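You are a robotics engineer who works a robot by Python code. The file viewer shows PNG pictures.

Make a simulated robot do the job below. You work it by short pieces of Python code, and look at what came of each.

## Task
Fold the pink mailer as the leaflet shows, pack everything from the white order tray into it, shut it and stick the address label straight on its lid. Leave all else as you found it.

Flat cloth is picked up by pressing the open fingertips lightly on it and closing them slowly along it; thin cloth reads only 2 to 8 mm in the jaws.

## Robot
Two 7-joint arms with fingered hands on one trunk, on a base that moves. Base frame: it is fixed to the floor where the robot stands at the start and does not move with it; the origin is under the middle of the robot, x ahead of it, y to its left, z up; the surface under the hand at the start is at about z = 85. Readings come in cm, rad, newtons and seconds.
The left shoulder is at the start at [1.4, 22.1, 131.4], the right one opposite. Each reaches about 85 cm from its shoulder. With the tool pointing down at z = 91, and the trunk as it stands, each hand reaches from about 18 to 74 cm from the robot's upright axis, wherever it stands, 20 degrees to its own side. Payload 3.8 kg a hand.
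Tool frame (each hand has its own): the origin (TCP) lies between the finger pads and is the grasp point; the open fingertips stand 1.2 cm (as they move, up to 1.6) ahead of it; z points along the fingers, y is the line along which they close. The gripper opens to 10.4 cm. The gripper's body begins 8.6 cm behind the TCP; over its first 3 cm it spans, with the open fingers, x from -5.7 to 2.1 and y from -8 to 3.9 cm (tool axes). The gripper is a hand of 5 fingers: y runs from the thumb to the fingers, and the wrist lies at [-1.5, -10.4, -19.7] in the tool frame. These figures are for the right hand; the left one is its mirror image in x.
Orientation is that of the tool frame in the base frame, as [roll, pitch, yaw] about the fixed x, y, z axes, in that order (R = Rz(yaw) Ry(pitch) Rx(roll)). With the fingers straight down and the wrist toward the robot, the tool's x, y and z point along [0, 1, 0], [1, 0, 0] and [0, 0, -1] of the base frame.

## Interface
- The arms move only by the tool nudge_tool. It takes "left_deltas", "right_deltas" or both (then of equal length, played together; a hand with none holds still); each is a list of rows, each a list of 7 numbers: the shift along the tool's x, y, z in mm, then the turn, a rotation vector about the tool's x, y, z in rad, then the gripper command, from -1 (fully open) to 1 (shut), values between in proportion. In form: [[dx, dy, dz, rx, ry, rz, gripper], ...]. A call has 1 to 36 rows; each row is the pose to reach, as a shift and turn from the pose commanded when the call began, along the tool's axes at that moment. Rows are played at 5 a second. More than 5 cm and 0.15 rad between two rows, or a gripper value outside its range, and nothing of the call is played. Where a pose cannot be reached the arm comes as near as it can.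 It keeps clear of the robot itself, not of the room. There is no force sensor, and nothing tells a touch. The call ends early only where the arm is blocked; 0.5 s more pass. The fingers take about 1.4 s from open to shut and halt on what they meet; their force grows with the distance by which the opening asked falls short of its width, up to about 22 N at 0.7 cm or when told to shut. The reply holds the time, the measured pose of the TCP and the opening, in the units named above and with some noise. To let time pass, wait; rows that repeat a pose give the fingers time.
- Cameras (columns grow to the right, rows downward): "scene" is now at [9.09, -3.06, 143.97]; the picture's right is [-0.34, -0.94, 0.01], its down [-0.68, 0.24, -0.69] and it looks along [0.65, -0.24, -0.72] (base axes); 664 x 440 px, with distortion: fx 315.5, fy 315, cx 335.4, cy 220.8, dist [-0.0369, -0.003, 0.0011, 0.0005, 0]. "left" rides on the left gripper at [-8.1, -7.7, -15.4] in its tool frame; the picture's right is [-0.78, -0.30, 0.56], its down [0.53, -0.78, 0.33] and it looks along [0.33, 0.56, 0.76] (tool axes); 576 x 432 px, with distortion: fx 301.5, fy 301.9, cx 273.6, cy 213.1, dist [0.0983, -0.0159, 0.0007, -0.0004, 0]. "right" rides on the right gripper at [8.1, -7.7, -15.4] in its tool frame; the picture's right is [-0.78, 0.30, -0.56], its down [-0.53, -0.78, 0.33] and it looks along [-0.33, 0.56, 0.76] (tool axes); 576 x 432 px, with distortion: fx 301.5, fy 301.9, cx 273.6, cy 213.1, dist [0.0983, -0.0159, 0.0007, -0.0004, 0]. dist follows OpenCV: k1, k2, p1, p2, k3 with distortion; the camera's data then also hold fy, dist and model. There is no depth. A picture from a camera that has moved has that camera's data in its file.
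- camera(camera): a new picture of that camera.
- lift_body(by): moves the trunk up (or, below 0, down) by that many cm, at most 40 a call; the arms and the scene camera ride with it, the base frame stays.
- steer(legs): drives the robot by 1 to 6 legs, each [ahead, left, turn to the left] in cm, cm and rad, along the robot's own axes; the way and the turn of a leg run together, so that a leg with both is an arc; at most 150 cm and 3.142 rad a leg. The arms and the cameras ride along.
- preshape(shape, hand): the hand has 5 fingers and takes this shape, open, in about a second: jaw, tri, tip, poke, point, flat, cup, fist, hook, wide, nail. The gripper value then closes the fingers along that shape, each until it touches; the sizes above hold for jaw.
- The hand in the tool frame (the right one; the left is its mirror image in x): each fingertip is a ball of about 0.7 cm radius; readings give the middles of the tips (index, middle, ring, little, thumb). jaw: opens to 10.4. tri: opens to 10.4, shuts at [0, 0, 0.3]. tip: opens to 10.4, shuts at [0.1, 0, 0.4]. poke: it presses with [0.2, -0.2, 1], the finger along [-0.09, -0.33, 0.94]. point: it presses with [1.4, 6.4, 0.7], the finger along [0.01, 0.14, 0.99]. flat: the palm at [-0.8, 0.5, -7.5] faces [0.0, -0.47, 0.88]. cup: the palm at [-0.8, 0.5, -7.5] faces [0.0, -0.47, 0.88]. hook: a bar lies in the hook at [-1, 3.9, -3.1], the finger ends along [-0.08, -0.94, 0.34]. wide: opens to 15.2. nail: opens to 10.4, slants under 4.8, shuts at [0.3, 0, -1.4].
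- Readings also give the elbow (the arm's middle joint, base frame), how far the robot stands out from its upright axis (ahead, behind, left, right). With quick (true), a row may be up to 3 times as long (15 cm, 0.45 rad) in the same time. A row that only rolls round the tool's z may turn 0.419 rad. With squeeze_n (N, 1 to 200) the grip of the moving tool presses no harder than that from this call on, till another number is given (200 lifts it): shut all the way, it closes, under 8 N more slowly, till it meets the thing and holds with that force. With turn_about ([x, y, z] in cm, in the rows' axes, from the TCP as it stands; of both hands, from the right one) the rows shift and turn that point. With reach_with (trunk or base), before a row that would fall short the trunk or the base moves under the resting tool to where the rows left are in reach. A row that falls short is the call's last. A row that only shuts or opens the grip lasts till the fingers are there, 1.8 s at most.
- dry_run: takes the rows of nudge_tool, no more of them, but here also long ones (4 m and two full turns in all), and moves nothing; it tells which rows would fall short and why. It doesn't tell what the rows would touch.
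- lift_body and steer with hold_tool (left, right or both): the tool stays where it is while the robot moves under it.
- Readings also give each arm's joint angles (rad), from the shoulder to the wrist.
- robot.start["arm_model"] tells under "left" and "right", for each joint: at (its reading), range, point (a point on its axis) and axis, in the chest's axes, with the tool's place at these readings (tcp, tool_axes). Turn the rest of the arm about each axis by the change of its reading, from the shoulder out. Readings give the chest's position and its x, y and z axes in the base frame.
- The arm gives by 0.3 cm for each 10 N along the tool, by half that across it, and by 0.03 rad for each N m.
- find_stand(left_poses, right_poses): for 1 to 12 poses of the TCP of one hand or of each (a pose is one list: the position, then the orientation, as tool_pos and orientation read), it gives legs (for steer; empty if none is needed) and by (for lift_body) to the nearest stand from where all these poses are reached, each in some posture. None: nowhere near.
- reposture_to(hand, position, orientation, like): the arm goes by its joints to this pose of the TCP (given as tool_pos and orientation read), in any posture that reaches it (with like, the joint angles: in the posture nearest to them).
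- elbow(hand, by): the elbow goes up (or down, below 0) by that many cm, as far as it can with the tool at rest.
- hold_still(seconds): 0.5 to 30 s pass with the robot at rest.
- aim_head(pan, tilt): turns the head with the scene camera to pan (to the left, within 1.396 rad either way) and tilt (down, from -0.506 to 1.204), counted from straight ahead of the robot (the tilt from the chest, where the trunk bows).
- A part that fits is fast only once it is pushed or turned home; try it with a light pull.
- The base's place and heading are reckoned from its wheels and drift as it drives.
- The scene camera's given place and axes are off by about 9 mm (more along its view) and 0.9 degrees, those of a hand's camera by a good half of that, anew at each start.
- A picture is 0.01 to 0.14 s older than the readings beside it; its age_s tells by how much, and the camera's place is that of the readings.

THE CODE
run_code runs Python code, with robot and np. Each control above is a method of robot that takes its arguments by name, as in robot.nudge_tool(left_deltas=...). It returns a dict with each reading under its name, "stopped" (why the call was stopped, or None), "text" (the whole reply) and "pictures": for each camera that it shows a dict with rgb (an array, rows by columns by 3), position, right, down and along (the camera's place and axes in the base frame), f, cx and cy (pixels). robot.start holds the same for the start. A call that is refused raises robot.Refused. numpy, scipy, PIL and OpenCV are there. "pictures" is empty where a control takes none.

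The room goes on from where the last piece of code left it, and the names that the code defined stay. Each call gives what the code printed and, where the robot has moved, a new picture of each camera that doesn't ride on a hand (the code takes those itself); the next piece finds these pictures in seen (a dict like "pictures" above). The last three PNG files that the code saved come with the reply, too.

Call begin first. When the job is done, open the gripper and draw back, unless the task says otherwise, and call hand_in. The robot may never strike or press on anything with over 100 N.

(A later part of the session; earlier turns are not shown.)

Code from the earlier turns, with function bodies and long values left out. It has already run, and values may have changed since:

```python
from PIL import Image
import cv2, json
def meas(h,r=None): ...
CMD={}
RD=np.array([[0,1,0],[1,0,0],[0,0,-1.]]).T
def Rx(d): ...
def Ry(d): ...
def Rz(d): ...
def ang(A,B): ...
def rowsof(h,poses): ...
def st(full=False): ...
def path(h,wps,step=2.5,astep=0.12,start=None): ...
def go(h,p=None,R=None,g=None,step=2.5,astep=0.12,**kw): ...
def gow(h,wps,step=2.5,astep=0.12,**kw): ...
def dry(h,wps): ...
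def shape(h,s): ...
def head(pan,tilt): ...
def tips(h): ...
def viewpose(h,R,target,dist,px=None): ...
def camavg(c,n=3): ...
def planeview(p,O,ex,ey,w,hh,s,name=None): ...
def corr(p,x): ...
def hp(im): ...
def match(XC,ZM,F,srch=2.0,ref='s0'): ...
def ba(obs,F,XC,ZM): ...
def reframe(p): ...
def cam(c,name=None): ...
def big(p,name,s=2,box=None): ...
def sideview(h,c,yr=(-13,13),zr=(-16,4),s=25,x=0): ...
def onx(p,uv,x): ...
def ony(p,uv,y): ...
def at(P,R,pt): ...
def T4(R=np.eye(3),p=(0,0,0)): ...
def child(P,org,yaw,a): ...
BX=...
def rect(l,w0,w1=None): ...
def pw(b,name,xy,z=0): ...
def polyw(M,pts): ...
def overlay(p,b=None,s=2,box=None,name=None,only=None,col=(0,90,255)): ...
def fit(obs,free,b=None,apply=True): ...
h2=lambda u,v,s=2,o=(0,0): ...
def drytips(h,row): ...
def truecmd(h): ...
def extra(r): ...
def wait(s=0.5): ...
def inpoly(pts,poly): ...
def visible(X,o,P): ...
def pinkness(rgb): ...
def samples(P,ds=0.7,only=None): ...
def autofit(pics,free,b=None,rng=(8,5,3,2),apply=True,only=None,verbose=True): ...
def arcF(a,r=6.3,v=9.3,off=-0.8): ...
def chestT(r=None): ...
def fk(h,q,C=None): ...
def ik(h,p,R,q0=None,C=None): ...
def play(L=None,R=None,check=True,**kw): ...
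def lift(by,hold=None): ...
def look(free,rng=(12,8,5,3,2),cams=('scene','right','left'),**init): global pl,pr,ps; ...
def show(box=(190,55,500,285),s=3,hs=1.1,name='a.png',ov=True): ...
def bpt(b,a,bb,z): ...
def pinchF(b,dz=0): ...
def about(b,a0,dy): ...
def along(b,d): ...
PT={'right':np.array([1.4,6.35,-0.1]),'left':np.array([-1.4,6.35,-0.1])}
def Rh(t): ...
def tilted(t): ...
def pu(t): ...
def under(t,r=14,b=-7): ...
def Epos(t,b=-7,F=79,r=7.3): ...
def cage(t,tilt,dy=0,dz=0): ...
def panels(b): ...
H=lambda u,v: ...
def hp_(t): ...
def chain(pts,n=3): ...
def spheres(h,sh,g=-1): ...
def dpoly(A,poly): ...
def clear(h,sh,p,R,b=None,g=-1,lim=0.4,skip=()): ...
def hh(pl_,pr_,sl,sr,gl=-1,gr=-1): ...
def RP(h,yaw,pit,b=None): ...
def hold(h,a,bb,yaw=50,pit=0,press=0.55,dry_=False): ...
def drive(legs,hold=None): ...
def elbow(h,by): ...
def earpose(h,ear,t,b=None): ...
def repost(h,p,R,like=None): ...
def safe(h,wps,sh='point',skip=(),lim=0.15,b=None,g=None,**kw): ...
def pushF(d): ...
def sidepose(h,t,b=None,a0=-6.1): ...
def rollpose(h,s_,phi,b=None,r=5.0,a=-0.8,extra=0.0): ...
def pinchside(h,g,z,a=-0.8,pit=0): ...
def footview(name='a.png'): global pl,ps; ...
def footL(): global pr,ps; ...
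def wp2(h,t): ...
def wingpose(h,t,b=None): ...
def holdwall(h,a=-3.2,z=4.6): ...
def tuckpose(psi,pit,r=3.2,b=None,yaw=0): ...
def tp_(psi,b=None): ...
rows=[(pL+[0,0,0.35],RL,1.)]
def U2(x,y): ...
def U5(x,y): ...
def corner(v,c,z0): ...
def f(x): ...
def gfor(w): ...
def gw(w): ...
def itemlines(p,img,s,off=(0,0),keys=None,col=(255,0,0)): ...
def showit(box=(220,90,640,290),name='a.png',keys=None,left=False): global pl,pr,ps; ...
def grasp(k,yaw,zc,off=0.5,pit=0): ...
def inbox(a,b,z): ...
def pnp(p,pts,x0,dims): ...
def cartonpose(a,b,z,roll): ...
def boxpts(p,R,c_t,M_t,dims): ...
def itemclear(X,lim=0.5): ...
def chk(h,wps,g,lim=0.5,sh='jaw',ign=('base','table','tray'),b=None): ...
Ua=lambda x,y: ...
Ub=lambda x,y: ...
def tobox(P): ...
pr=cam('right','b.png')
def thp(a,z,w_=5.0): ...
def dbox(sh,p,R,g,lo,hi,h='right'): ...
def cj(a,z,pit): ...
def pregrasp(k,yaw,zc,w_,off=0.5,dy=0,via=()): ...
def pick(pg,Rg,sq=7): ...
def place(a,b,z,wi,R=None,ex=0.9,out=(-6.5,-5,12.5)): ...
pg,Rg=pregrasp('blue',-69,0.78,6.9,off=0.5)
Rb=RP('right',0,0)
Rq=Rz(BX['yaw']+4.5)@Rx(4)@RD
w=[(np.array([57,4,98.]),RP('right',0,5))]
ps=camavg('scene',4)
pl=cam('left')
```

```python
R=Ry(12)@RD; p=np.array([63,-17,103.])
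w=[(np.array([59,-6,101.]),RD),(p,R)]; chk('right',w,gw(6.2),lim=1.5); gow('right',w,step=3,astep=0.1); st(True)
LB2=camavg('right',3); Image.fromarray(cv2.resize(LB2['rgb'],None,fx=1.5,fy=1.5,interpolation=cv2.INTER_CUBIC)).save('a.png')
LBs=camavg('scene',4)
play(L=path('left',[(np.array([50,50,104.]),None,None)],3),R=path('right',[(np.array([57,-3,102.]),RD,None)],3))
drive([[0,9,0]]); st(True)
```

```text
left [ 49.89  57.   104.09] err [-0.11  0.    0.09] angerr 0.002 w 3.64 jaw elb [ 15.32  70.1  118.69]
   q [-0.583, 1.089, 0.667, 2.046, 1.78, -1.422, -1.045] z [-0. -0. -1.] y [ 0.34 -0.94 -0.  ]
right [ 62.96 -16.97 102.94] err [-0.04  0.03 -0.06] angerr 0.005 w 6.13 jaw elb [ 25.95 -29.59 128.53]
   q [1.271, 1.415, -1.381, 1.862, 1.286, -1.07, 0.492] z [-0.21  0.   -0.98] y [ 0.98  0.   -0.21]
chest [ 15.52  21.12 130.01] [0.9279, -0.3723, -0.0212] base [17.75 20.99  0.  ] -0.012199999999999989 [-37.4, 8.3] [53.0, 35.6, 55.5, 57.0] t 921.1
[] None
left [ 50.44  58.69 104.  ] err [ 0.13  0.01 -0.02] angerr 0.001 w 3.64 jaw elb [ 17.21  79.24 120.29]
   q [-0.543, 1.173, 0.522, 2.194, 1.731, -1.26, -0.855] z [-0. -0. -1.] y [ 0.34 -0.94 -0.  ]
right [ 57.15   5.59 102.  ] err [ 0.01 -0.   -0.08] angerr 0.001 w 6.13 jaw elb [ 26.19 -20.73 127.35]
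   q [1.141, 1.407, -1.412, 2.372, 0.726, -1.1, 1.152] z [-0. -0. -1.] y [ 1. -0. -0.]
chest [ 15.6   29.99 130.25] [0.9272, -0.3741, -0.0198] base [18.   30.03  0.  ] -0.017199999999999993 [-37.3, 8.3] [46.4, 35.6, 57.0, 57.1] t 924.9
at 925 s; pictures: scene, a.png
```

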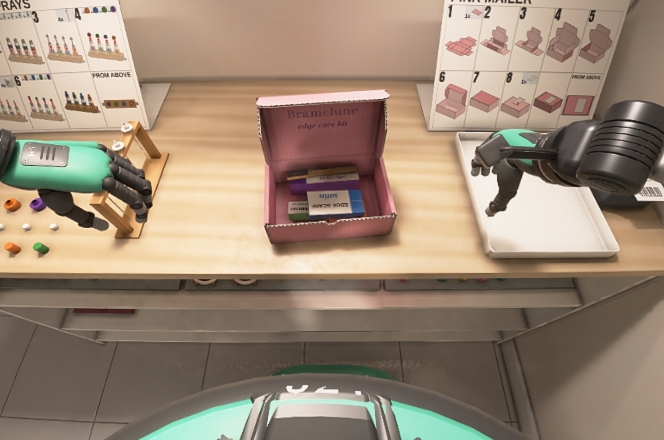

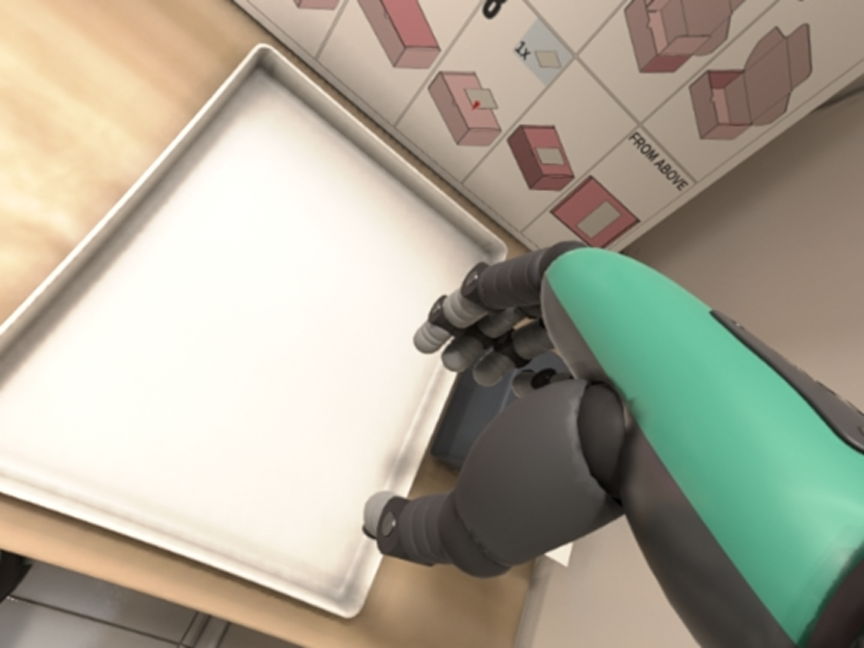

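```python
elbow('right',-10)
look(['x','y','yaw','lid','tuck','F'],rng=(8,5,3,2),cams=('scene','left'))
shape('left','point'); wait(1); go('left',g=-1)
def rimpose(a=3.0,b=11.6,dz=0,yaw=75,pit=20):
    R=RP('left',yaw,pit); return at(inbox(a,b,7.45+0.7+dz),R,PT['left']),R
p,R=rimpose()
for al in (0,30,60,80,88): print(al,clear('left','point',p,R,{**BX,'lid':al,'tuck':66 if al<50 else 100},lim=1.2))
w=[(np.array([56,57,103.]),R),rimpose(b=14,dz=5),rimpose(b=12.3,dz=1.5)]
chk('left',w,-1,sh='point',lim=0.7); print(dry('left',w+[(p,R)]).split('\n')[0]); gow('left',w,step=2); st(True)
look(['x','y','yaw'],rng=(5,3,2),cams=('scene','left')); show(box=(190,55,500,285))
Image.fromarray(overlay(pl,s=2.2)).save('b.png')
```

```text
[] None [0.159, 1.161, -0.361, 2.37, 0.648, -1.299, 0.89]
{'x': 64.89, 'y': 30.19, 'yaw': 5.8, 'lid': -1.7, 'tuck': 66.5, 'F': 90.7} n 594 med 0.39
0 {'tip/eBL': 0.3, 'tip/sL': -0.0, 'tip/pL': -0.0, 'tip/iL': 0.1}
30 {'tip/eBL': 0.3, 'tip/wL': 0.3, 'tip/sL': -0.0, 'tip/pL': -0.0, 'tip/iL': 0.1, 'index/wL': 0.9}
60 {'tip/eBL': 0.3, 'tip/lid': 1.0, 'tip/wL': 0.1, 'tip/sL': -0.0, 'tip/pL': -0.0, 'tip/iL': 0.1, 'index/lid': 0.8, 'index/wL': 0.7}
80 {'tip/eBL': 0.3, 'tip/lid': 0.0, 'tip/wL': 0.0, 'tip/sL': -0.0, 'tip/pL': -0.0, 'tip/iL': 0.1, 'index/lid': 1.1, 'index/wL': 1.1}
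88 {'tip/eBL': 0.3, 'tip/lid': 0.2, 'tip/wL': 0.2, 'tip/sL': -0.0, 'tip/pL': -0.0, 'tip/iL': 0.1}
every row is in reach
left [65.98 48.64 92.54] err [ 0.16 -0.13  0.01] angerr 0.005 w 0.0 point elb [ 29.19  71.32 110.27]
   q [0.318, 0.759, -0.393, 1.517, 1.714, -1.052, -1.22] z [ 0.12 -0.32 -0.94] y [ 0.33 -0.88  0.34]
right [ 57.25   5.56 101.98] err [ 0.11 -0.04 -0.1 ] angerr 0.001 w 6.13 jaw elb [ 22.96 -18.87 118.19]
   q [0.161, 1.162, -0.367, 2.37, 0.648, -1.299, 0.892] z [-0.  0. -1.] y [ 1. -0. -0.]
chest [ 15.68  29.82 130.23] [0.9272, -0.3741, -0.0199] base [17.99 30.04  0.  ] -0.017199999999999993 [-37.3, 8.3] [53.2, 35.6, 48.8, 56.3] t 933.4
{'x': 64.82, 'y': 30.32, 'yaw': 5.8} n 546 med 0.49
at 933 s; pictures: scene, a.png, b.png
```

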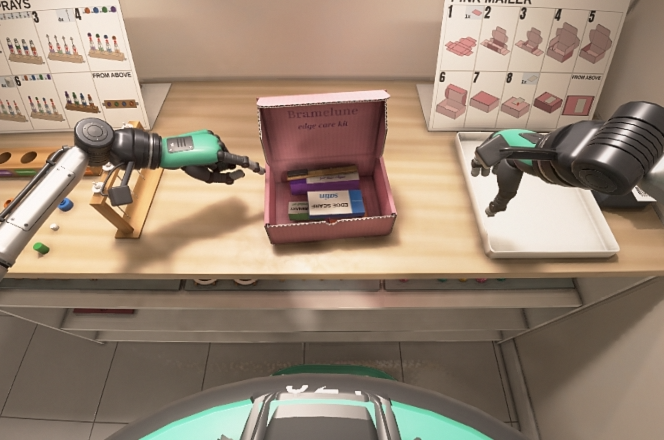

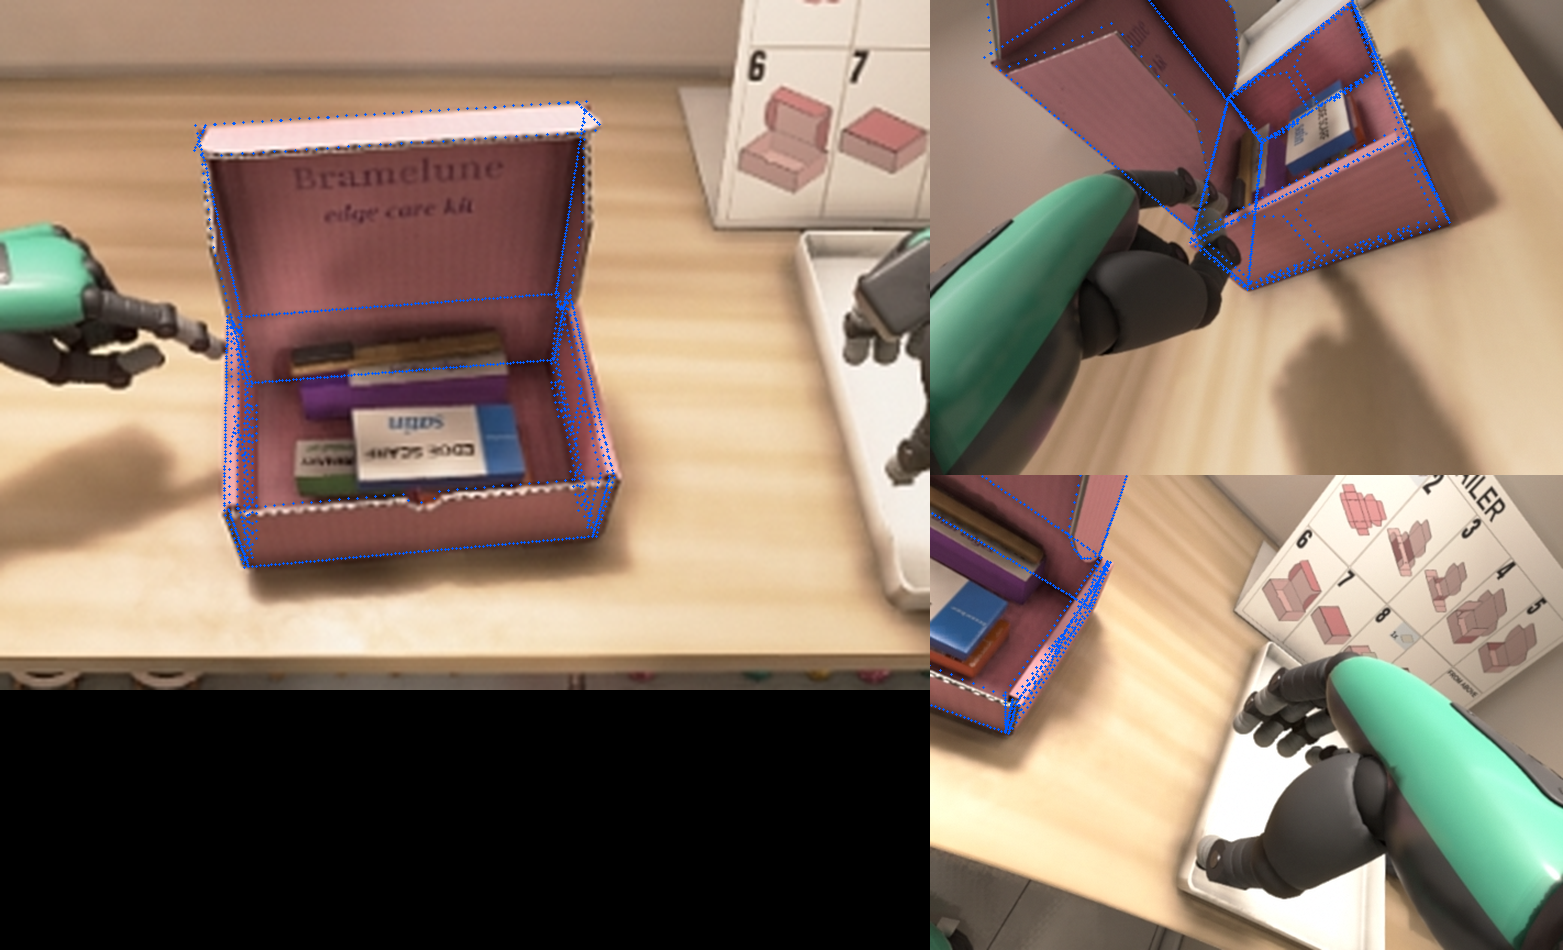

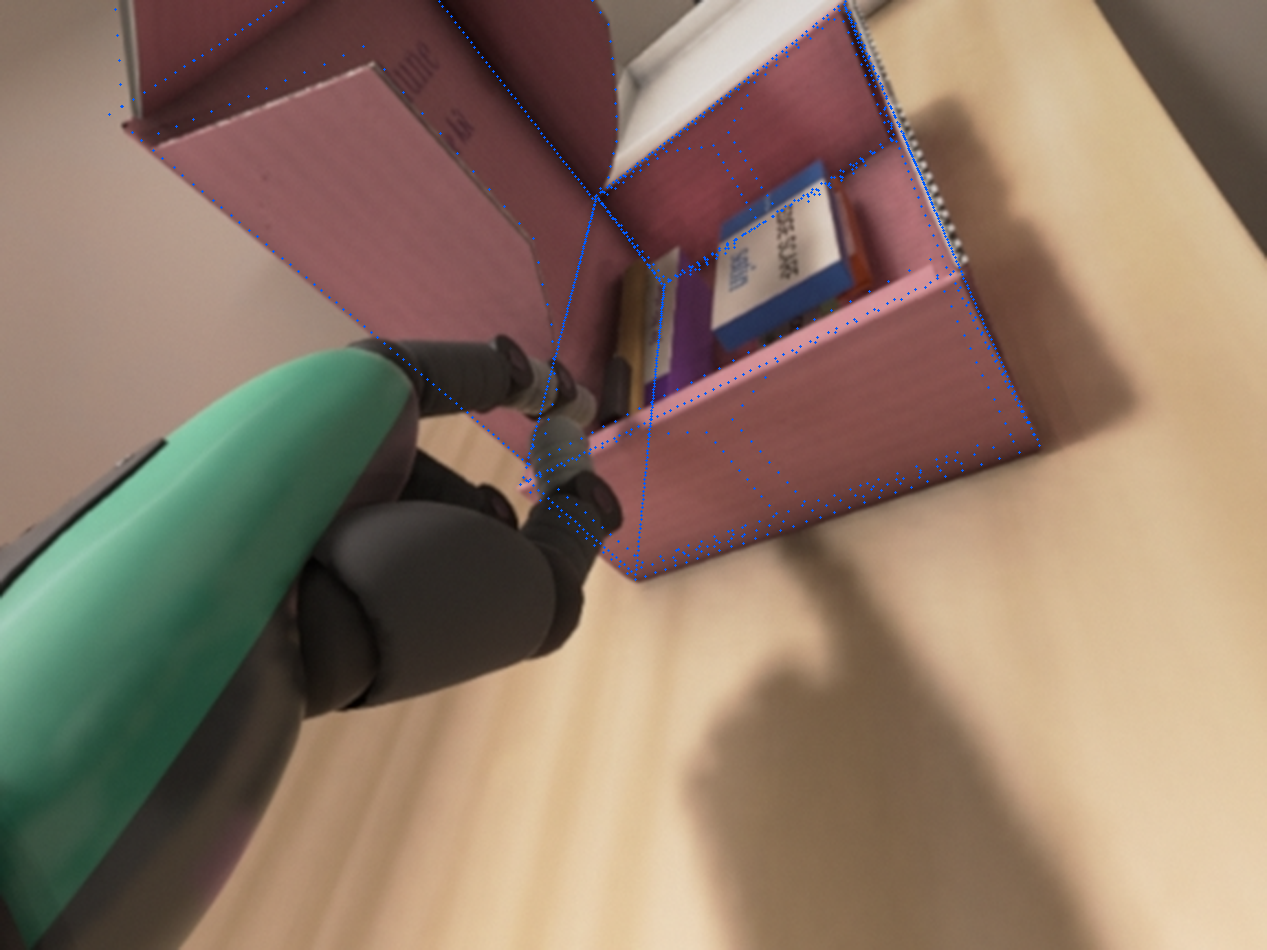

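```python
gow('left',[rimpose(b=11.65,dz=0.8)],step=0.8)
for dz in (0.2,-0.1,-0.4,-0.7):
    go('left',*rimpose(b=11.65,dz=dz),step=0.4); print(dz,tobox(tips('left')[0]).round(2),(meas('left')[0]-CMD['left'][0]).round(2))
look(['x','y','yaw'],rng=(5,3,2),cams=('scene','left')); show(box=(190,55,500,285))
def lidstate(al,psi): return {**BX,'lid':180-BX['B']-al,'tuck':psi}
def lidpose(al,g,pit,s=2.2,bb=1.0,off=0.85,psi=66):
    b=lidstate(al,psi); R=RP('right',0,pit); o=np.interp(g,[-1,1],[5.9,0.6])
    return at(pw(b,'lid',(15.15-s,bb),-off),R,(-0.3,o,0.38)),R,b
print(tobox(pw(lidstate(90,66),'lid',(13,1),-0.85)))
for al,g,pit in [(91,-0.6,0),(80,-0.6,0),(70,-0.6,0),(60,-0.7,0),(50,-0.8,0),(40,-0.8,0)]:
    p,R,b=lidpose(al,g,pit); print(al,p.round(1),clear('right','jaw',p,R,b,g=g,lim=0.9),'hh %s'%str(hh(rimpose(),(p,R),'point','jaw',-1,g)))
```

```text
0.2 [ 3.03 11.75  8.3 ] [0.02 0.1  0.03]
-0.1 [ 3.09 11.83  8.03] [0.07 0.19 0.06]
-0.4 [ 3.06 11.62  8.04] [0.06 0.02 0.17]
-0.7 [ 3.15 11.65  7.95] [0.13 0.1  0.35]
{'x': 64.97, 'y': 30.15, 'yaw': 6.0} n 592 med 0.51
[ 8.39  1.   20.35]
91 [ 68.6  31.8 105.8] {'tip/lid': 0.1, 'index/lid': -0.5, 'index/tuck': -0.5, 'fingers/lid': 0.0, 'fingers/tuck': 0.1} hh 14.343498248307732
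80 [ 66.1  31.6 105.8] {'thumb/tuck': 0.6, 'tip/lid': 0.1, 'index/lid': -0.1, 'index/tuck': -0.1, 'fingers/lid': 0.1, 'fingers/tuck': 0.5} hh 13.8360587877972
70 [ 63.9  31.3 105.3] {'thumb/tuck': 0.6, 'tip/lid': 0.1, 'index/lid': 0.2, 'index/tuck': 0.3, 'fingers/lid': 0.1, 'fingers/tuck': 0.8} hh 13.227559797752203
60 [ 61.6  31.1 104.5] {'tip/lid': 0.1, 'index/lid': 0.4, 'index/tuck': 0.7, 'fingers/lid': 0.1} hh 12.73363823942379
50 [ 59.4  30.9 103.3] {'tip/lid': 0.1, 'index/lid': 0.6, 'index/tuck': 0.9, 'fingers/lid': 0.1} hh 12.348215837850052
40 [ 57.7  30.7 101.9] {'tip/lid': 0.1, 'index/lid': 0.9, 'fingers/lid': 0.1} hh 12.038789052592053
at 937 s; pictures: scene, a.png
```

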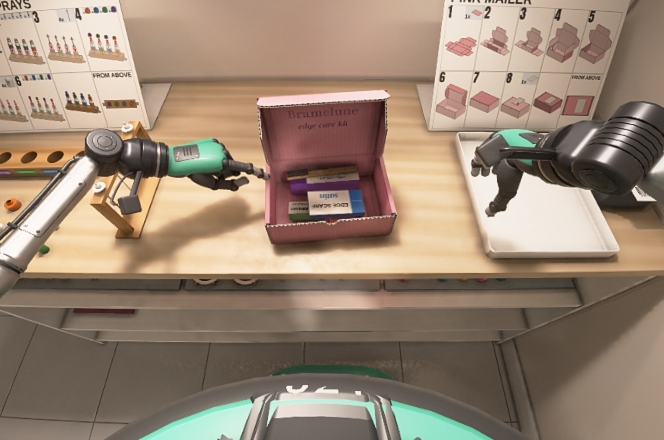

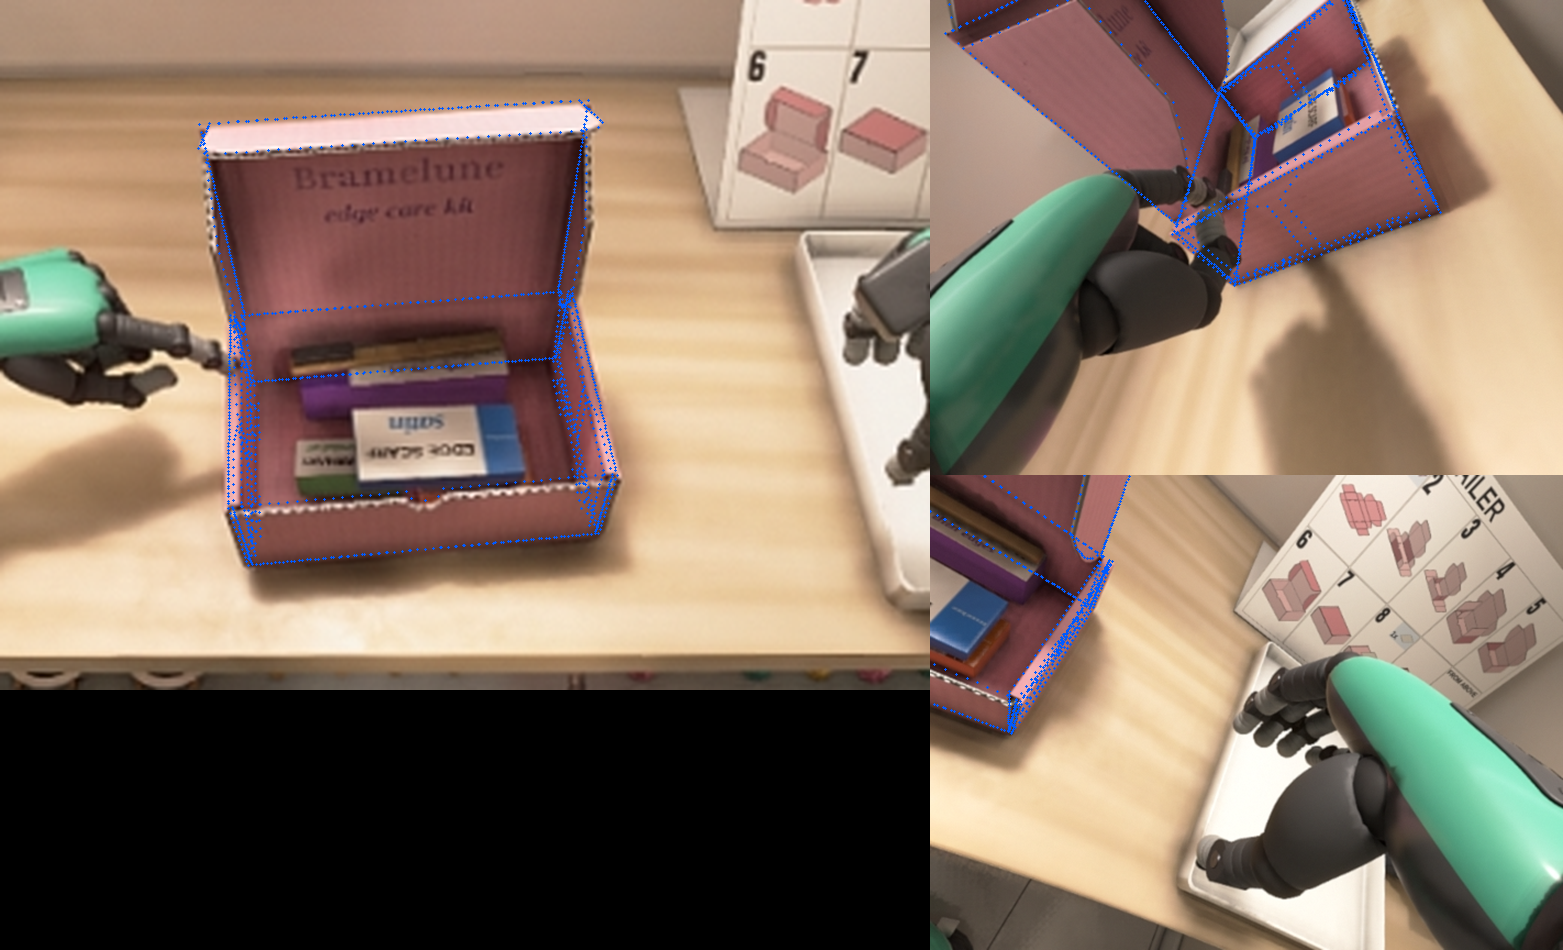

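```python
B3=dict(BX)
back=Rz(BX['yaw'])@np.array([1.,0,0])
p0,R0,_=lidpose(90.5,-0.7,0); p0=p0+back*1.3
w=[(np.array([63,9,112.]),R0,-0.7),(p0+[0,0,7.5],R0),(p0,R0)]
chk('right',w,-0.7,lim=0.5); print(dry('right',w).split('\n')[0])
gow('right',w[:2],step=3); gow('right',w[2:],step=1.5); st(True)
rows=[(*lidpose(al,-0.7,0)[:2],-0.7) for al in np.arange(93,69,-2.)]
play(R=rows); st()
look(['x','y','yaw','lid','B','tuck'],rng=(8,5,3,2),lid=18); show(box=(190,55,500,285))
```

```text
Traceback (most recent call last):
  File "code164", line 5, in <module>
    chk('right',w,-0.7,lim=0.5); print(dry('right',w).split('\n')[0])
    ~~~^^^^^^^^^^^^^^^^^^^^^^^^
  File "code136", line 6, in chk
    if bad: raise RuntimeError('clearance '+str(bad))
            ^^^^^^^^^^^^^^^^^^^^^^^^^^^^^^^^^^^^^^^^^
RuntimeError: clearance {'thumb/tuck': 0.1}
at 937 s; pictures: none, as the robot has not moved
```

```python
p0,R0,_=lidpose(90.5,-1,0,s=2.0); p0=p0+back*1.35
w=[(np.array([63,9,112.]),R0,-1),(p0+[0,0,7.5],R0),(p0,R0)]
print(clear('right','jaw',p0,R0,g=-1,lim=1))
chk('right',w,-1,lim=0.25); print(dry('right',w).split('\n')[0])
gow('right',w[:2],step=3); gow('right',w[2:],step=1.5); st(True)
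gl=lambda al: np.interp(al,[70,92],[-0.75,-1])
rows=[(*lidpose(al,gl(al),0,s=np.interp(al,[70,92],[2.3,2.0]))[:2],gl(al)) for al in np.arange(94,69,-2.)]
play(R=rows); st()
look(['x','y','yaw','lid','B','tuck'],rng=(8,5,3,2),lid=18); show(box=(190,55,500,285))
```

```text
{'thumb/tuck': 0.9, 'index/lid': 0.6, 'index/tuck': 0.6}
every row is in reach
left [65.88 48.31 90.7 ] err [0.06 0.05 0.37] angerr 0.019 w 9.61 point elb [ 29.12  70.29 109.14]
   q [0.305, 0.726, -0.394, 1.475, 1.721, -1.038, -1.274] z [ 0.13 -0.34 -0.93] y [ 0.33 -0.87  0.36]
right [ 68.74  31.8  106.  ] err [-0.03 -0.06 -0.02] angerr 0.002 w 9.57 jaw elb [ 43.54   2.09 114.57]
   q [0.963, 0.262, -1.004, 1.719, 0.435, -1.597, 0.915] z [ 0. -0. -1.] y [0.99 0.11 0.  ]
chest [ 15.4   29.8  130.13] [0.9272, -0.3741, -0.0192] base [17.99 30.04  0.  ] -0.017199999999999993 [-37.3, 8.3] [58.4, 35.6, 48.0, 36.2] t 941.3
left [65.88 48.31 90.65] err [0.06 0.05 0.32] angerr 0.019 w 9.61 point elb [ 29.12  70.29 109.14]
right [ 63.53  31.21 105.27] err [-0.03 -0.1   0.03] angerr 0.004 w 9.08 jaw elb [ 41.61   0.2  112.8 ]
{'x': 64.96, 'y': 30.21, 'yaw': 5.8, 'lid': 15.9, 'B': 93.2, 'tuck': 67.4} n 730 med 0.51
at 944 s; pictures: scene, a.png
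```

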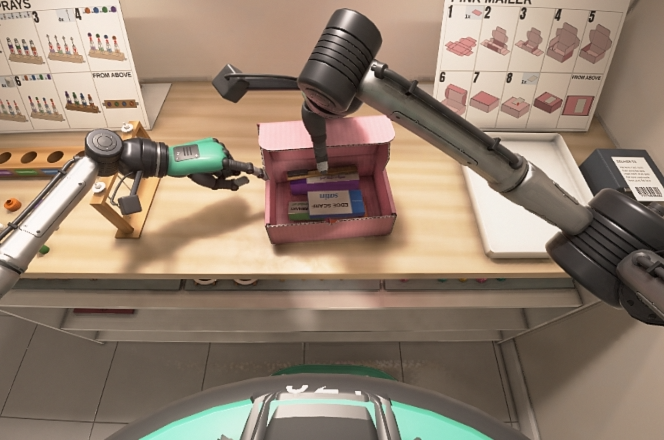

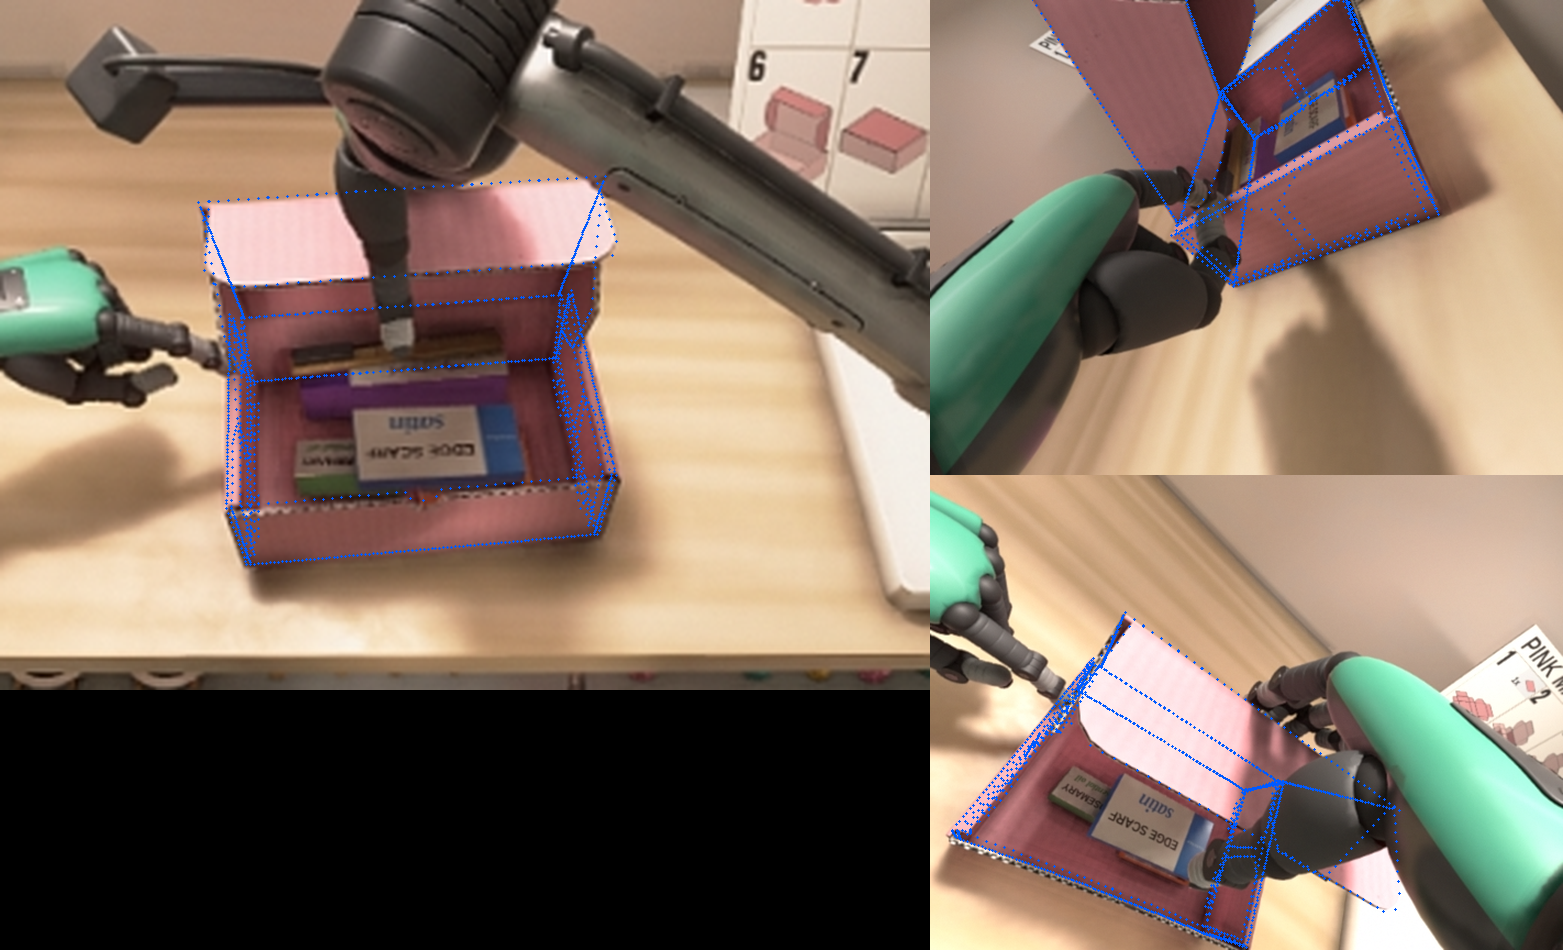

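```python
BX['B']=92.3
rows=[(*lidpose(al,-0.75,0,s=np.interp(al,[48,70],[2.8,2.3]))[:2],-0.75) for al in np.arange(68,47,-2.)]
play(R=rows); st()
look(['x','y','yaw','lid','B','tuck'],rng=(8,5,3,2),lid=39); show(box=(190,55,500,285))
```

```text
left [65.87 48.3  90.67] err [0.05 0.04 0.34] angerr 0.019 w 9.61 point elb [ 29.12  70.29 109.14]
right [ 59.4   30.91 102.63] err [ 0.01 -0.04  0.01] angerr 0.006 w 9.1 jaw elb [ 39.62  -1.03 111.05]
{'x': 64.94, 'y': 30.29, 'yaw': 6.4, 'lid': 43.4, 'B': 89.5, 'tuck': 70.7} n 499 med 0.59
at 947 s; pictures: scene, a.png
```

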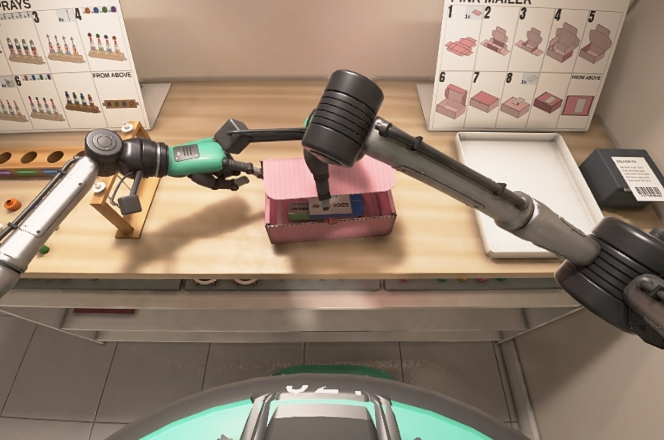

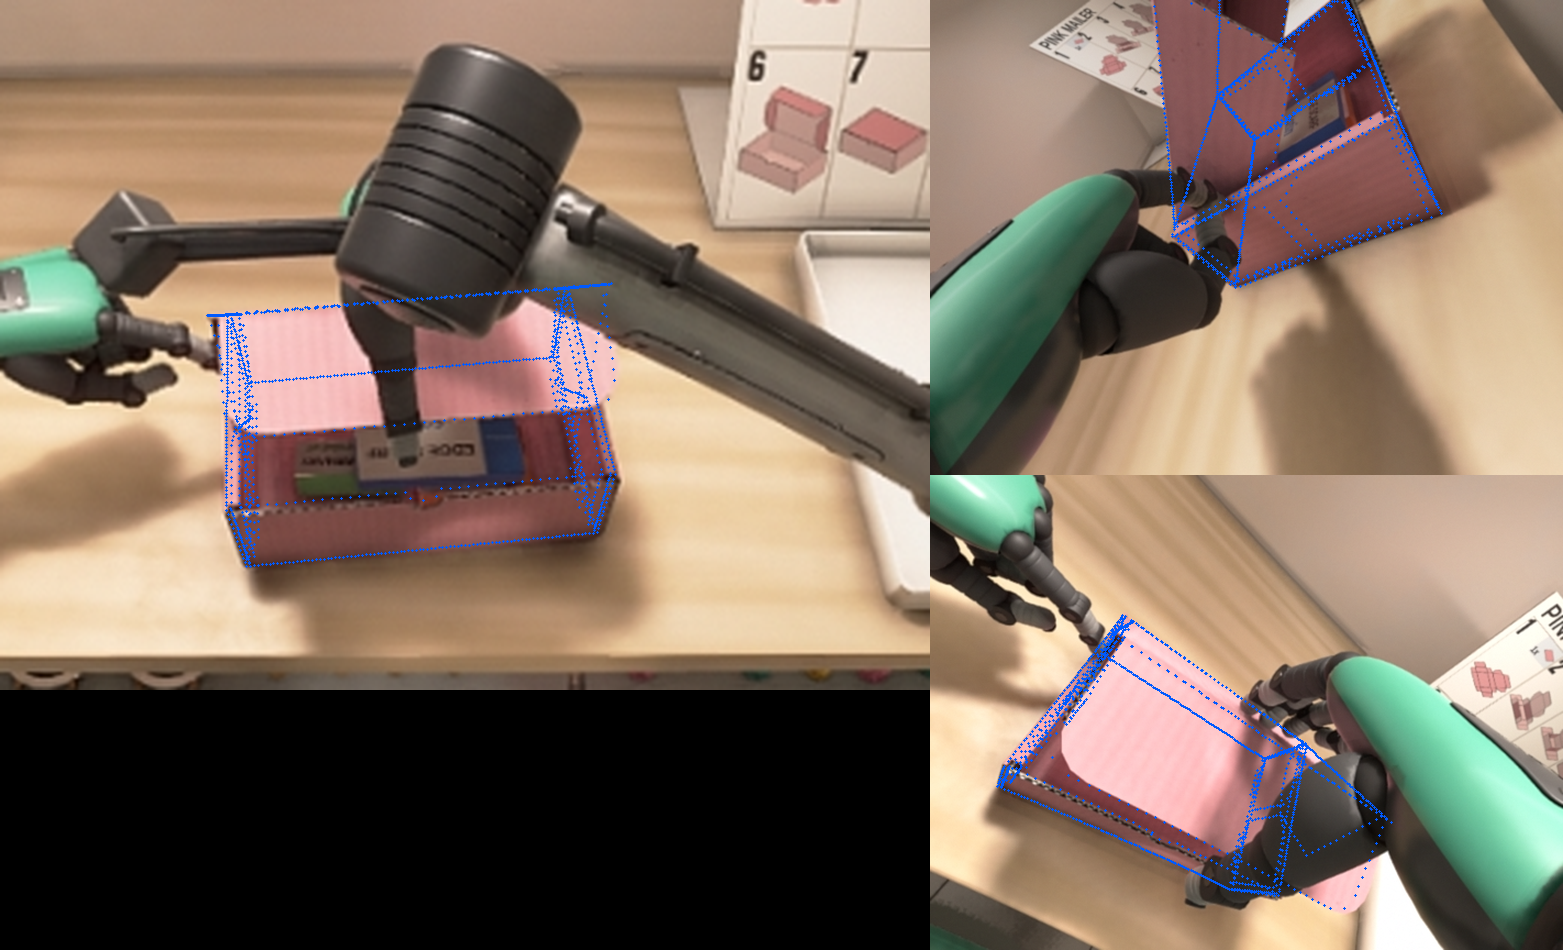

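```python
BX.update(B=91.5,yaw=5.9,x=64.93,y=30.25)
def twopt(al,psi,D=6.62,r=4.0,bb=1.3,off=0.85):
    b=lidstate(al,psi)
    T=pw(b,'tuck',(r,bb),-off)
    ss=np.linspace(0.5,9,341); Fp=np.array([pw(b,'lid',(15.15-0.5,bb),-off),pw(b,'lid',(15.15-9,bb),-off)])
    Fs=Fp[0]+(ss[:,None]-0.5)/8.5*(Fp[1]-Fp[0]); j=np.abs(np.linalg.norm(Fs-T,axis=1)-D).argmin(); F=Fs[j]
    d=(F-T)@Rz(BX['yaw']); pit=np.degrees(np.arctan2(d[2],d[0]))+np.degrees(0.12/D)
    R=RP('right',0,pit); return at(T,R,(0,-D/2-0.14,0.3)),R,b,ss[j],pit
gD=(6.76-6.62)/5.3
SEQ=[(47,66),(46,75),(44,85),(41,95),(38,103),(35,108),(31,110),(27,110),(23,109),(20,106)]
for al,psi in SEQ:
    p,R,b,s,pit=twopt(al,psi); print(al,psi,p.round(1),'s %.1f pit %.0f'%(s,pit),'tip',tobox(pw(b,'tuck',(6.8,0),-0.15)).round(2),clear('right','jaw',p,R,b,g=gD,lim=0.6))
print(dry('right',[twopt(*q)[:2] for q in SEQ]).split('\n')[0])
Fcur=pw(lidstate(48,66),'lid',(15.15-2.8,1.3),-0.85)
rows=[]
p1,R1,_,s1,pit1=twopt(47.5,63)
for t in np.linspace(0,1,10)[1:]:
    g_=-0.75+(gD+0.75)*t; D=6.76-5.3*g_; R=RP('right',0,pit1*t); F1=p1+R1@[0,6.62/2-0.14,0.42]
    rows.append((at(Fcur+(F1-Fcur)*t,R,(0,D/2-0.14,0.42)),R,g_))
print([clear('right','jaw',r_[0],r_[1],lidstate(47.5,68),g=r_[2],lim=0.3) for r_ in rows[::2]])
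```

```text
47 66 [ 61.4  31.2 103. ] s 2.8 pit -7 tip [-9.3   0.   16.36] {'thumbtip/tuck': -0.0, 'tip/lid': 0.1, 'fingers/lid': 0.1}
46 75 [ 61.3  31.2 102.4] s 3.0 pit -2 tip [-9.04  0.   15.08] {'thumbtip/tuck': -0.0, 'tip/lid': 0.1, 'fingers/lid': 0.1}
44 85 [ 61.3  31.2 101.5] s 3.4 pit 3 tip [-8.62  0.   13.52] {'thumbtip/tuck': -0.1, 'tip/lid': 0.1, 'fingers/lid': 0.1}
41 95 [ 61.2  31.2 100.5] s 4.0 pit 8 tip [-8.04  0.   11.87] {'thumbtip/tuck': -0.1, 'tip/lid': 0.1, 'fingers/lid': 0.1}
38 103 [61.2 31.2 99.5] s 4.5 pit 11 tip [-7.44  0.   10.58] {'thumbtip/tuck': -0.1, 'tip/lid': 0.1, 'fingers/lid': 0.1}
35 108 [61.2 31.2 98.7] s 4.9 pit 14 tip [-7.03  0.    9.58] {'thumbtip/tuck': -0.1, 'tip/lid': 0.1, 'fingers/lid': 0.1}
31 110 [60.9 31.1 97.9] s 5.0 pit 18 tip [-6.92  0.    8.5 ] {'thumbtip/tuck': -0.1, 'tip/lid': 0.1, 'fingers/lid': 0.1}
27 110 [60.6 31.1 97.1] s 5.0 pit 22 tip [-6.97  0.    7.49] {'thumbtip/tuck': -0.1, 'tip/lid': 0.1, 'fingers/lid': 0.1}
23 109 [60.2 31.1 96.3] s 5.0 pit 26 tip [-7.06 -0.    6.49] {'thumbtip/tuck': -0.1, 'tip/lid': 0.1, 'fingers/lid': 0.1}
20 106 [59.8 31.  95.7] s 4.7 pit 29 tip [-7.35 -0.    5.76] {'thumbtip/tuck': -0.1, 'tip/lid': 0.1, 'fingers/lid': 0.1}
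every row is in reach
[{'tip/lid': 0.2, 'fingers/lid': 0.2}, {'tip/lid': 0.2, 'fingers/lid': 0.2}, {'tip/lid': 0.2, 'fingers/lid': 0.1}, {'tip/lid': 0.2, 'fingers/lid': 0.1}, {'tip/lid': 0.1, 'fingers/lid': 0.1}]
at 947 s; pictures: scene
```

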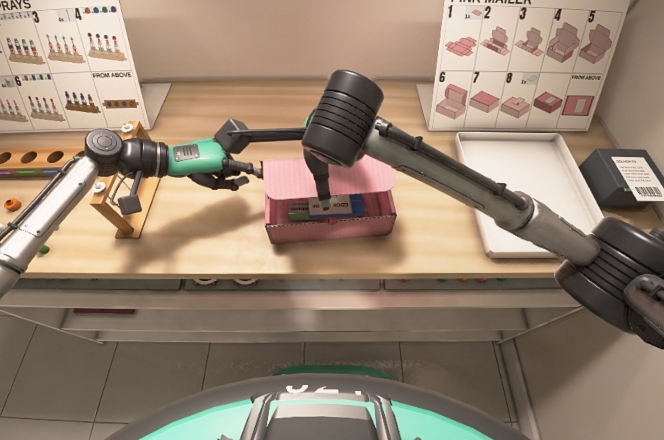

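```python
play(R=rows,squeeze_n=15); st()
def seqrows(S_,n=3):
    out=[]
    for (a0,s0),(a1,s1) in zip(S_[:-1],S_[1:]):
        for t in np.linspace(0,1,n+1)[1:]: out.append((*twopt(a0+(a1-a0)*t,s0+(s1-s0)*t)[:2],gD))
    return out
play(R=seqrows([(47.5,63)]+SEQ[:5])); st()
look(['x','y','yaw','lid','B','tuck'],rng=(10,6,4,2),lid=50.5,tuck=102); show(box=(190,55,500,285)); print(180-BX['B']-BX['lid'],tobox(pw(BX,'tuck',(6.8,0),-0.15)))
```

```text
left [65.87 48.37 90.67] err [0.05 0.11 0.34] angerr 0.019 w 0.03 point elb [ 29.24  70.42 109.28]
right [ 61.54  31.25 103.21] err [0.08 0.05 0.03] angerr 0.005 w 8.68 jaw elb [ 41.2    1.05 112.43]
left [65.83 48.37 90.66] err [0.01 0.11 0.33] angerr 0.017 w 9.57 point elb [ 29.24  70.42 109.28]
right [61.01 31.26 99.68] err [-0.24  0.08  0.15] angerr 0.006 w 6.9 jaw elb [ 37.71  -2.65 109.98]
{'x': 64.81, 'y': 30.25, 'yaw': 6.0, 'lid': 44.0, 'B': 96.0, 'tuck': 108.2} n 383 med 0.55
39.93427126696339 [-7.35  0.   10.77]
at 953 s; pictures: scene, a.png
```

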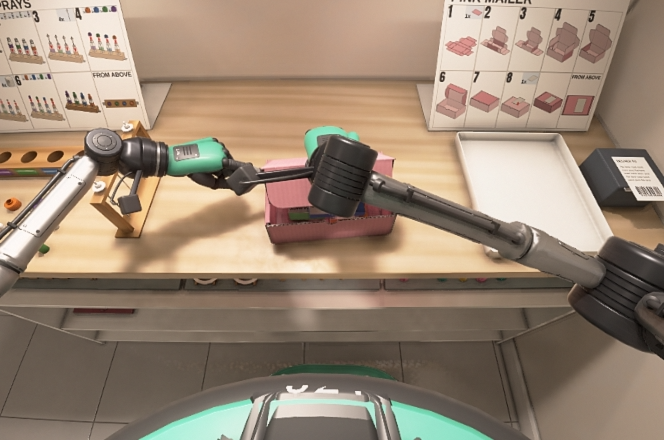

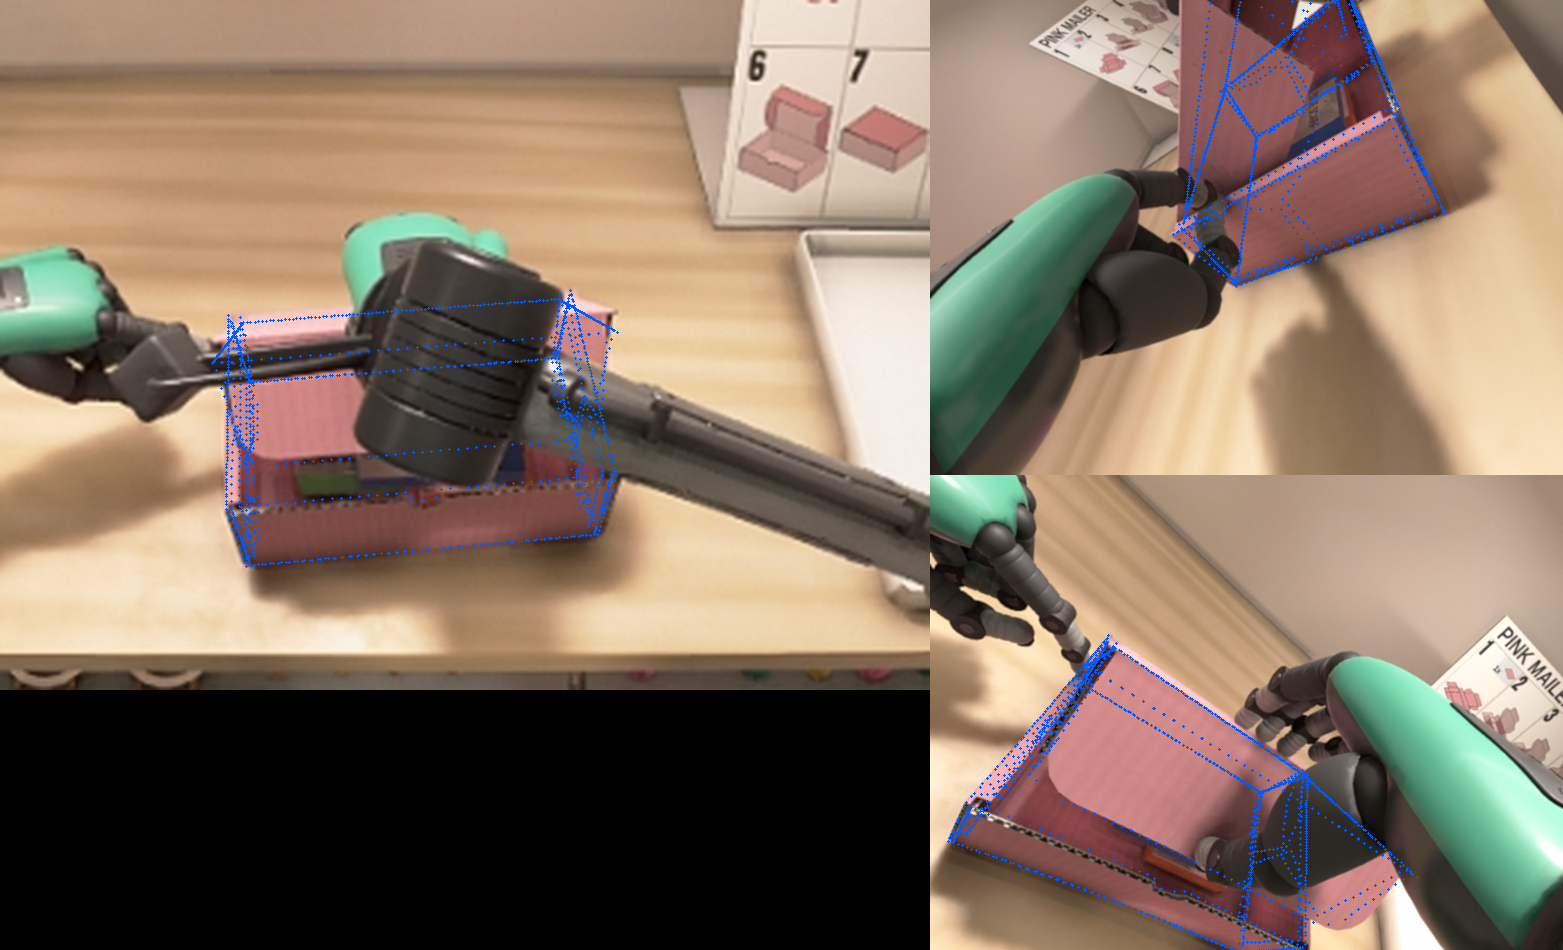

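```python
print([tobox(t).round(2) for t in tips('right')]); print(((np.array(tips('right'))-meas('right')[0])@meas('right')[1]).round(2))
pr=camavg('right',3); pl=camavg('left',3); ps=camavg('scene',3); st()
Image.fromarray(cv2.resize(pr['rgb'],None,fx=2,fy=2,interpolation=cv2.INTER_CUBIC)).save('b.png')
Image.fromarray(cv2.resize(pl['rgb'][:260,180:500],None,fx=3,fy=3,interpolation=cv2.INTER_CUBIC)).save('c.png')
BX.update(B=91.5,lid=45,tuck=100)
autofit([pr,pl,ps],['lid','tuck'],rng=(8,5,3,2)); show(); print(180-BX['B']-BX['lid'],tobox(pw(BX,'tuck',(6.8,0),-0.15)))
```

```text
[array([ 0.26,  1.99, 14.86]), array([ 0.47,  0.4 , 15.02]), array([ 0.03, -1.28, 15.27]), array([-0.12, -2.87, 16.47]), array([-7.53,  1.45, 13.34])]
[[ 0.58  3.92  0.46]
 [-1.01  4.15  0.35]
 [-2.69  3.77  0.02]
 [-4.28  3.86 -1.19]
 [ 0.06 -4.02  0.39]]
left [65.83 48.37 90.66] err [0.01 0.11 0.33] angerr 0.017 w 9.57 point elb [ 29.24  70.42 109.28]
right [61.01 31.26 99.68] err [-0.24  0.08  0.15] angerr 0.006 w 6.9 jaw elb [ 37.71  -2.65 109.98]
{'lid': 45.6, 'tuck': 93.6} n 460 med 0.50
42.940325300680755 [-8.01 -0.   12.51]
at 953 s; pictures: b.png, c.png, a.png
```

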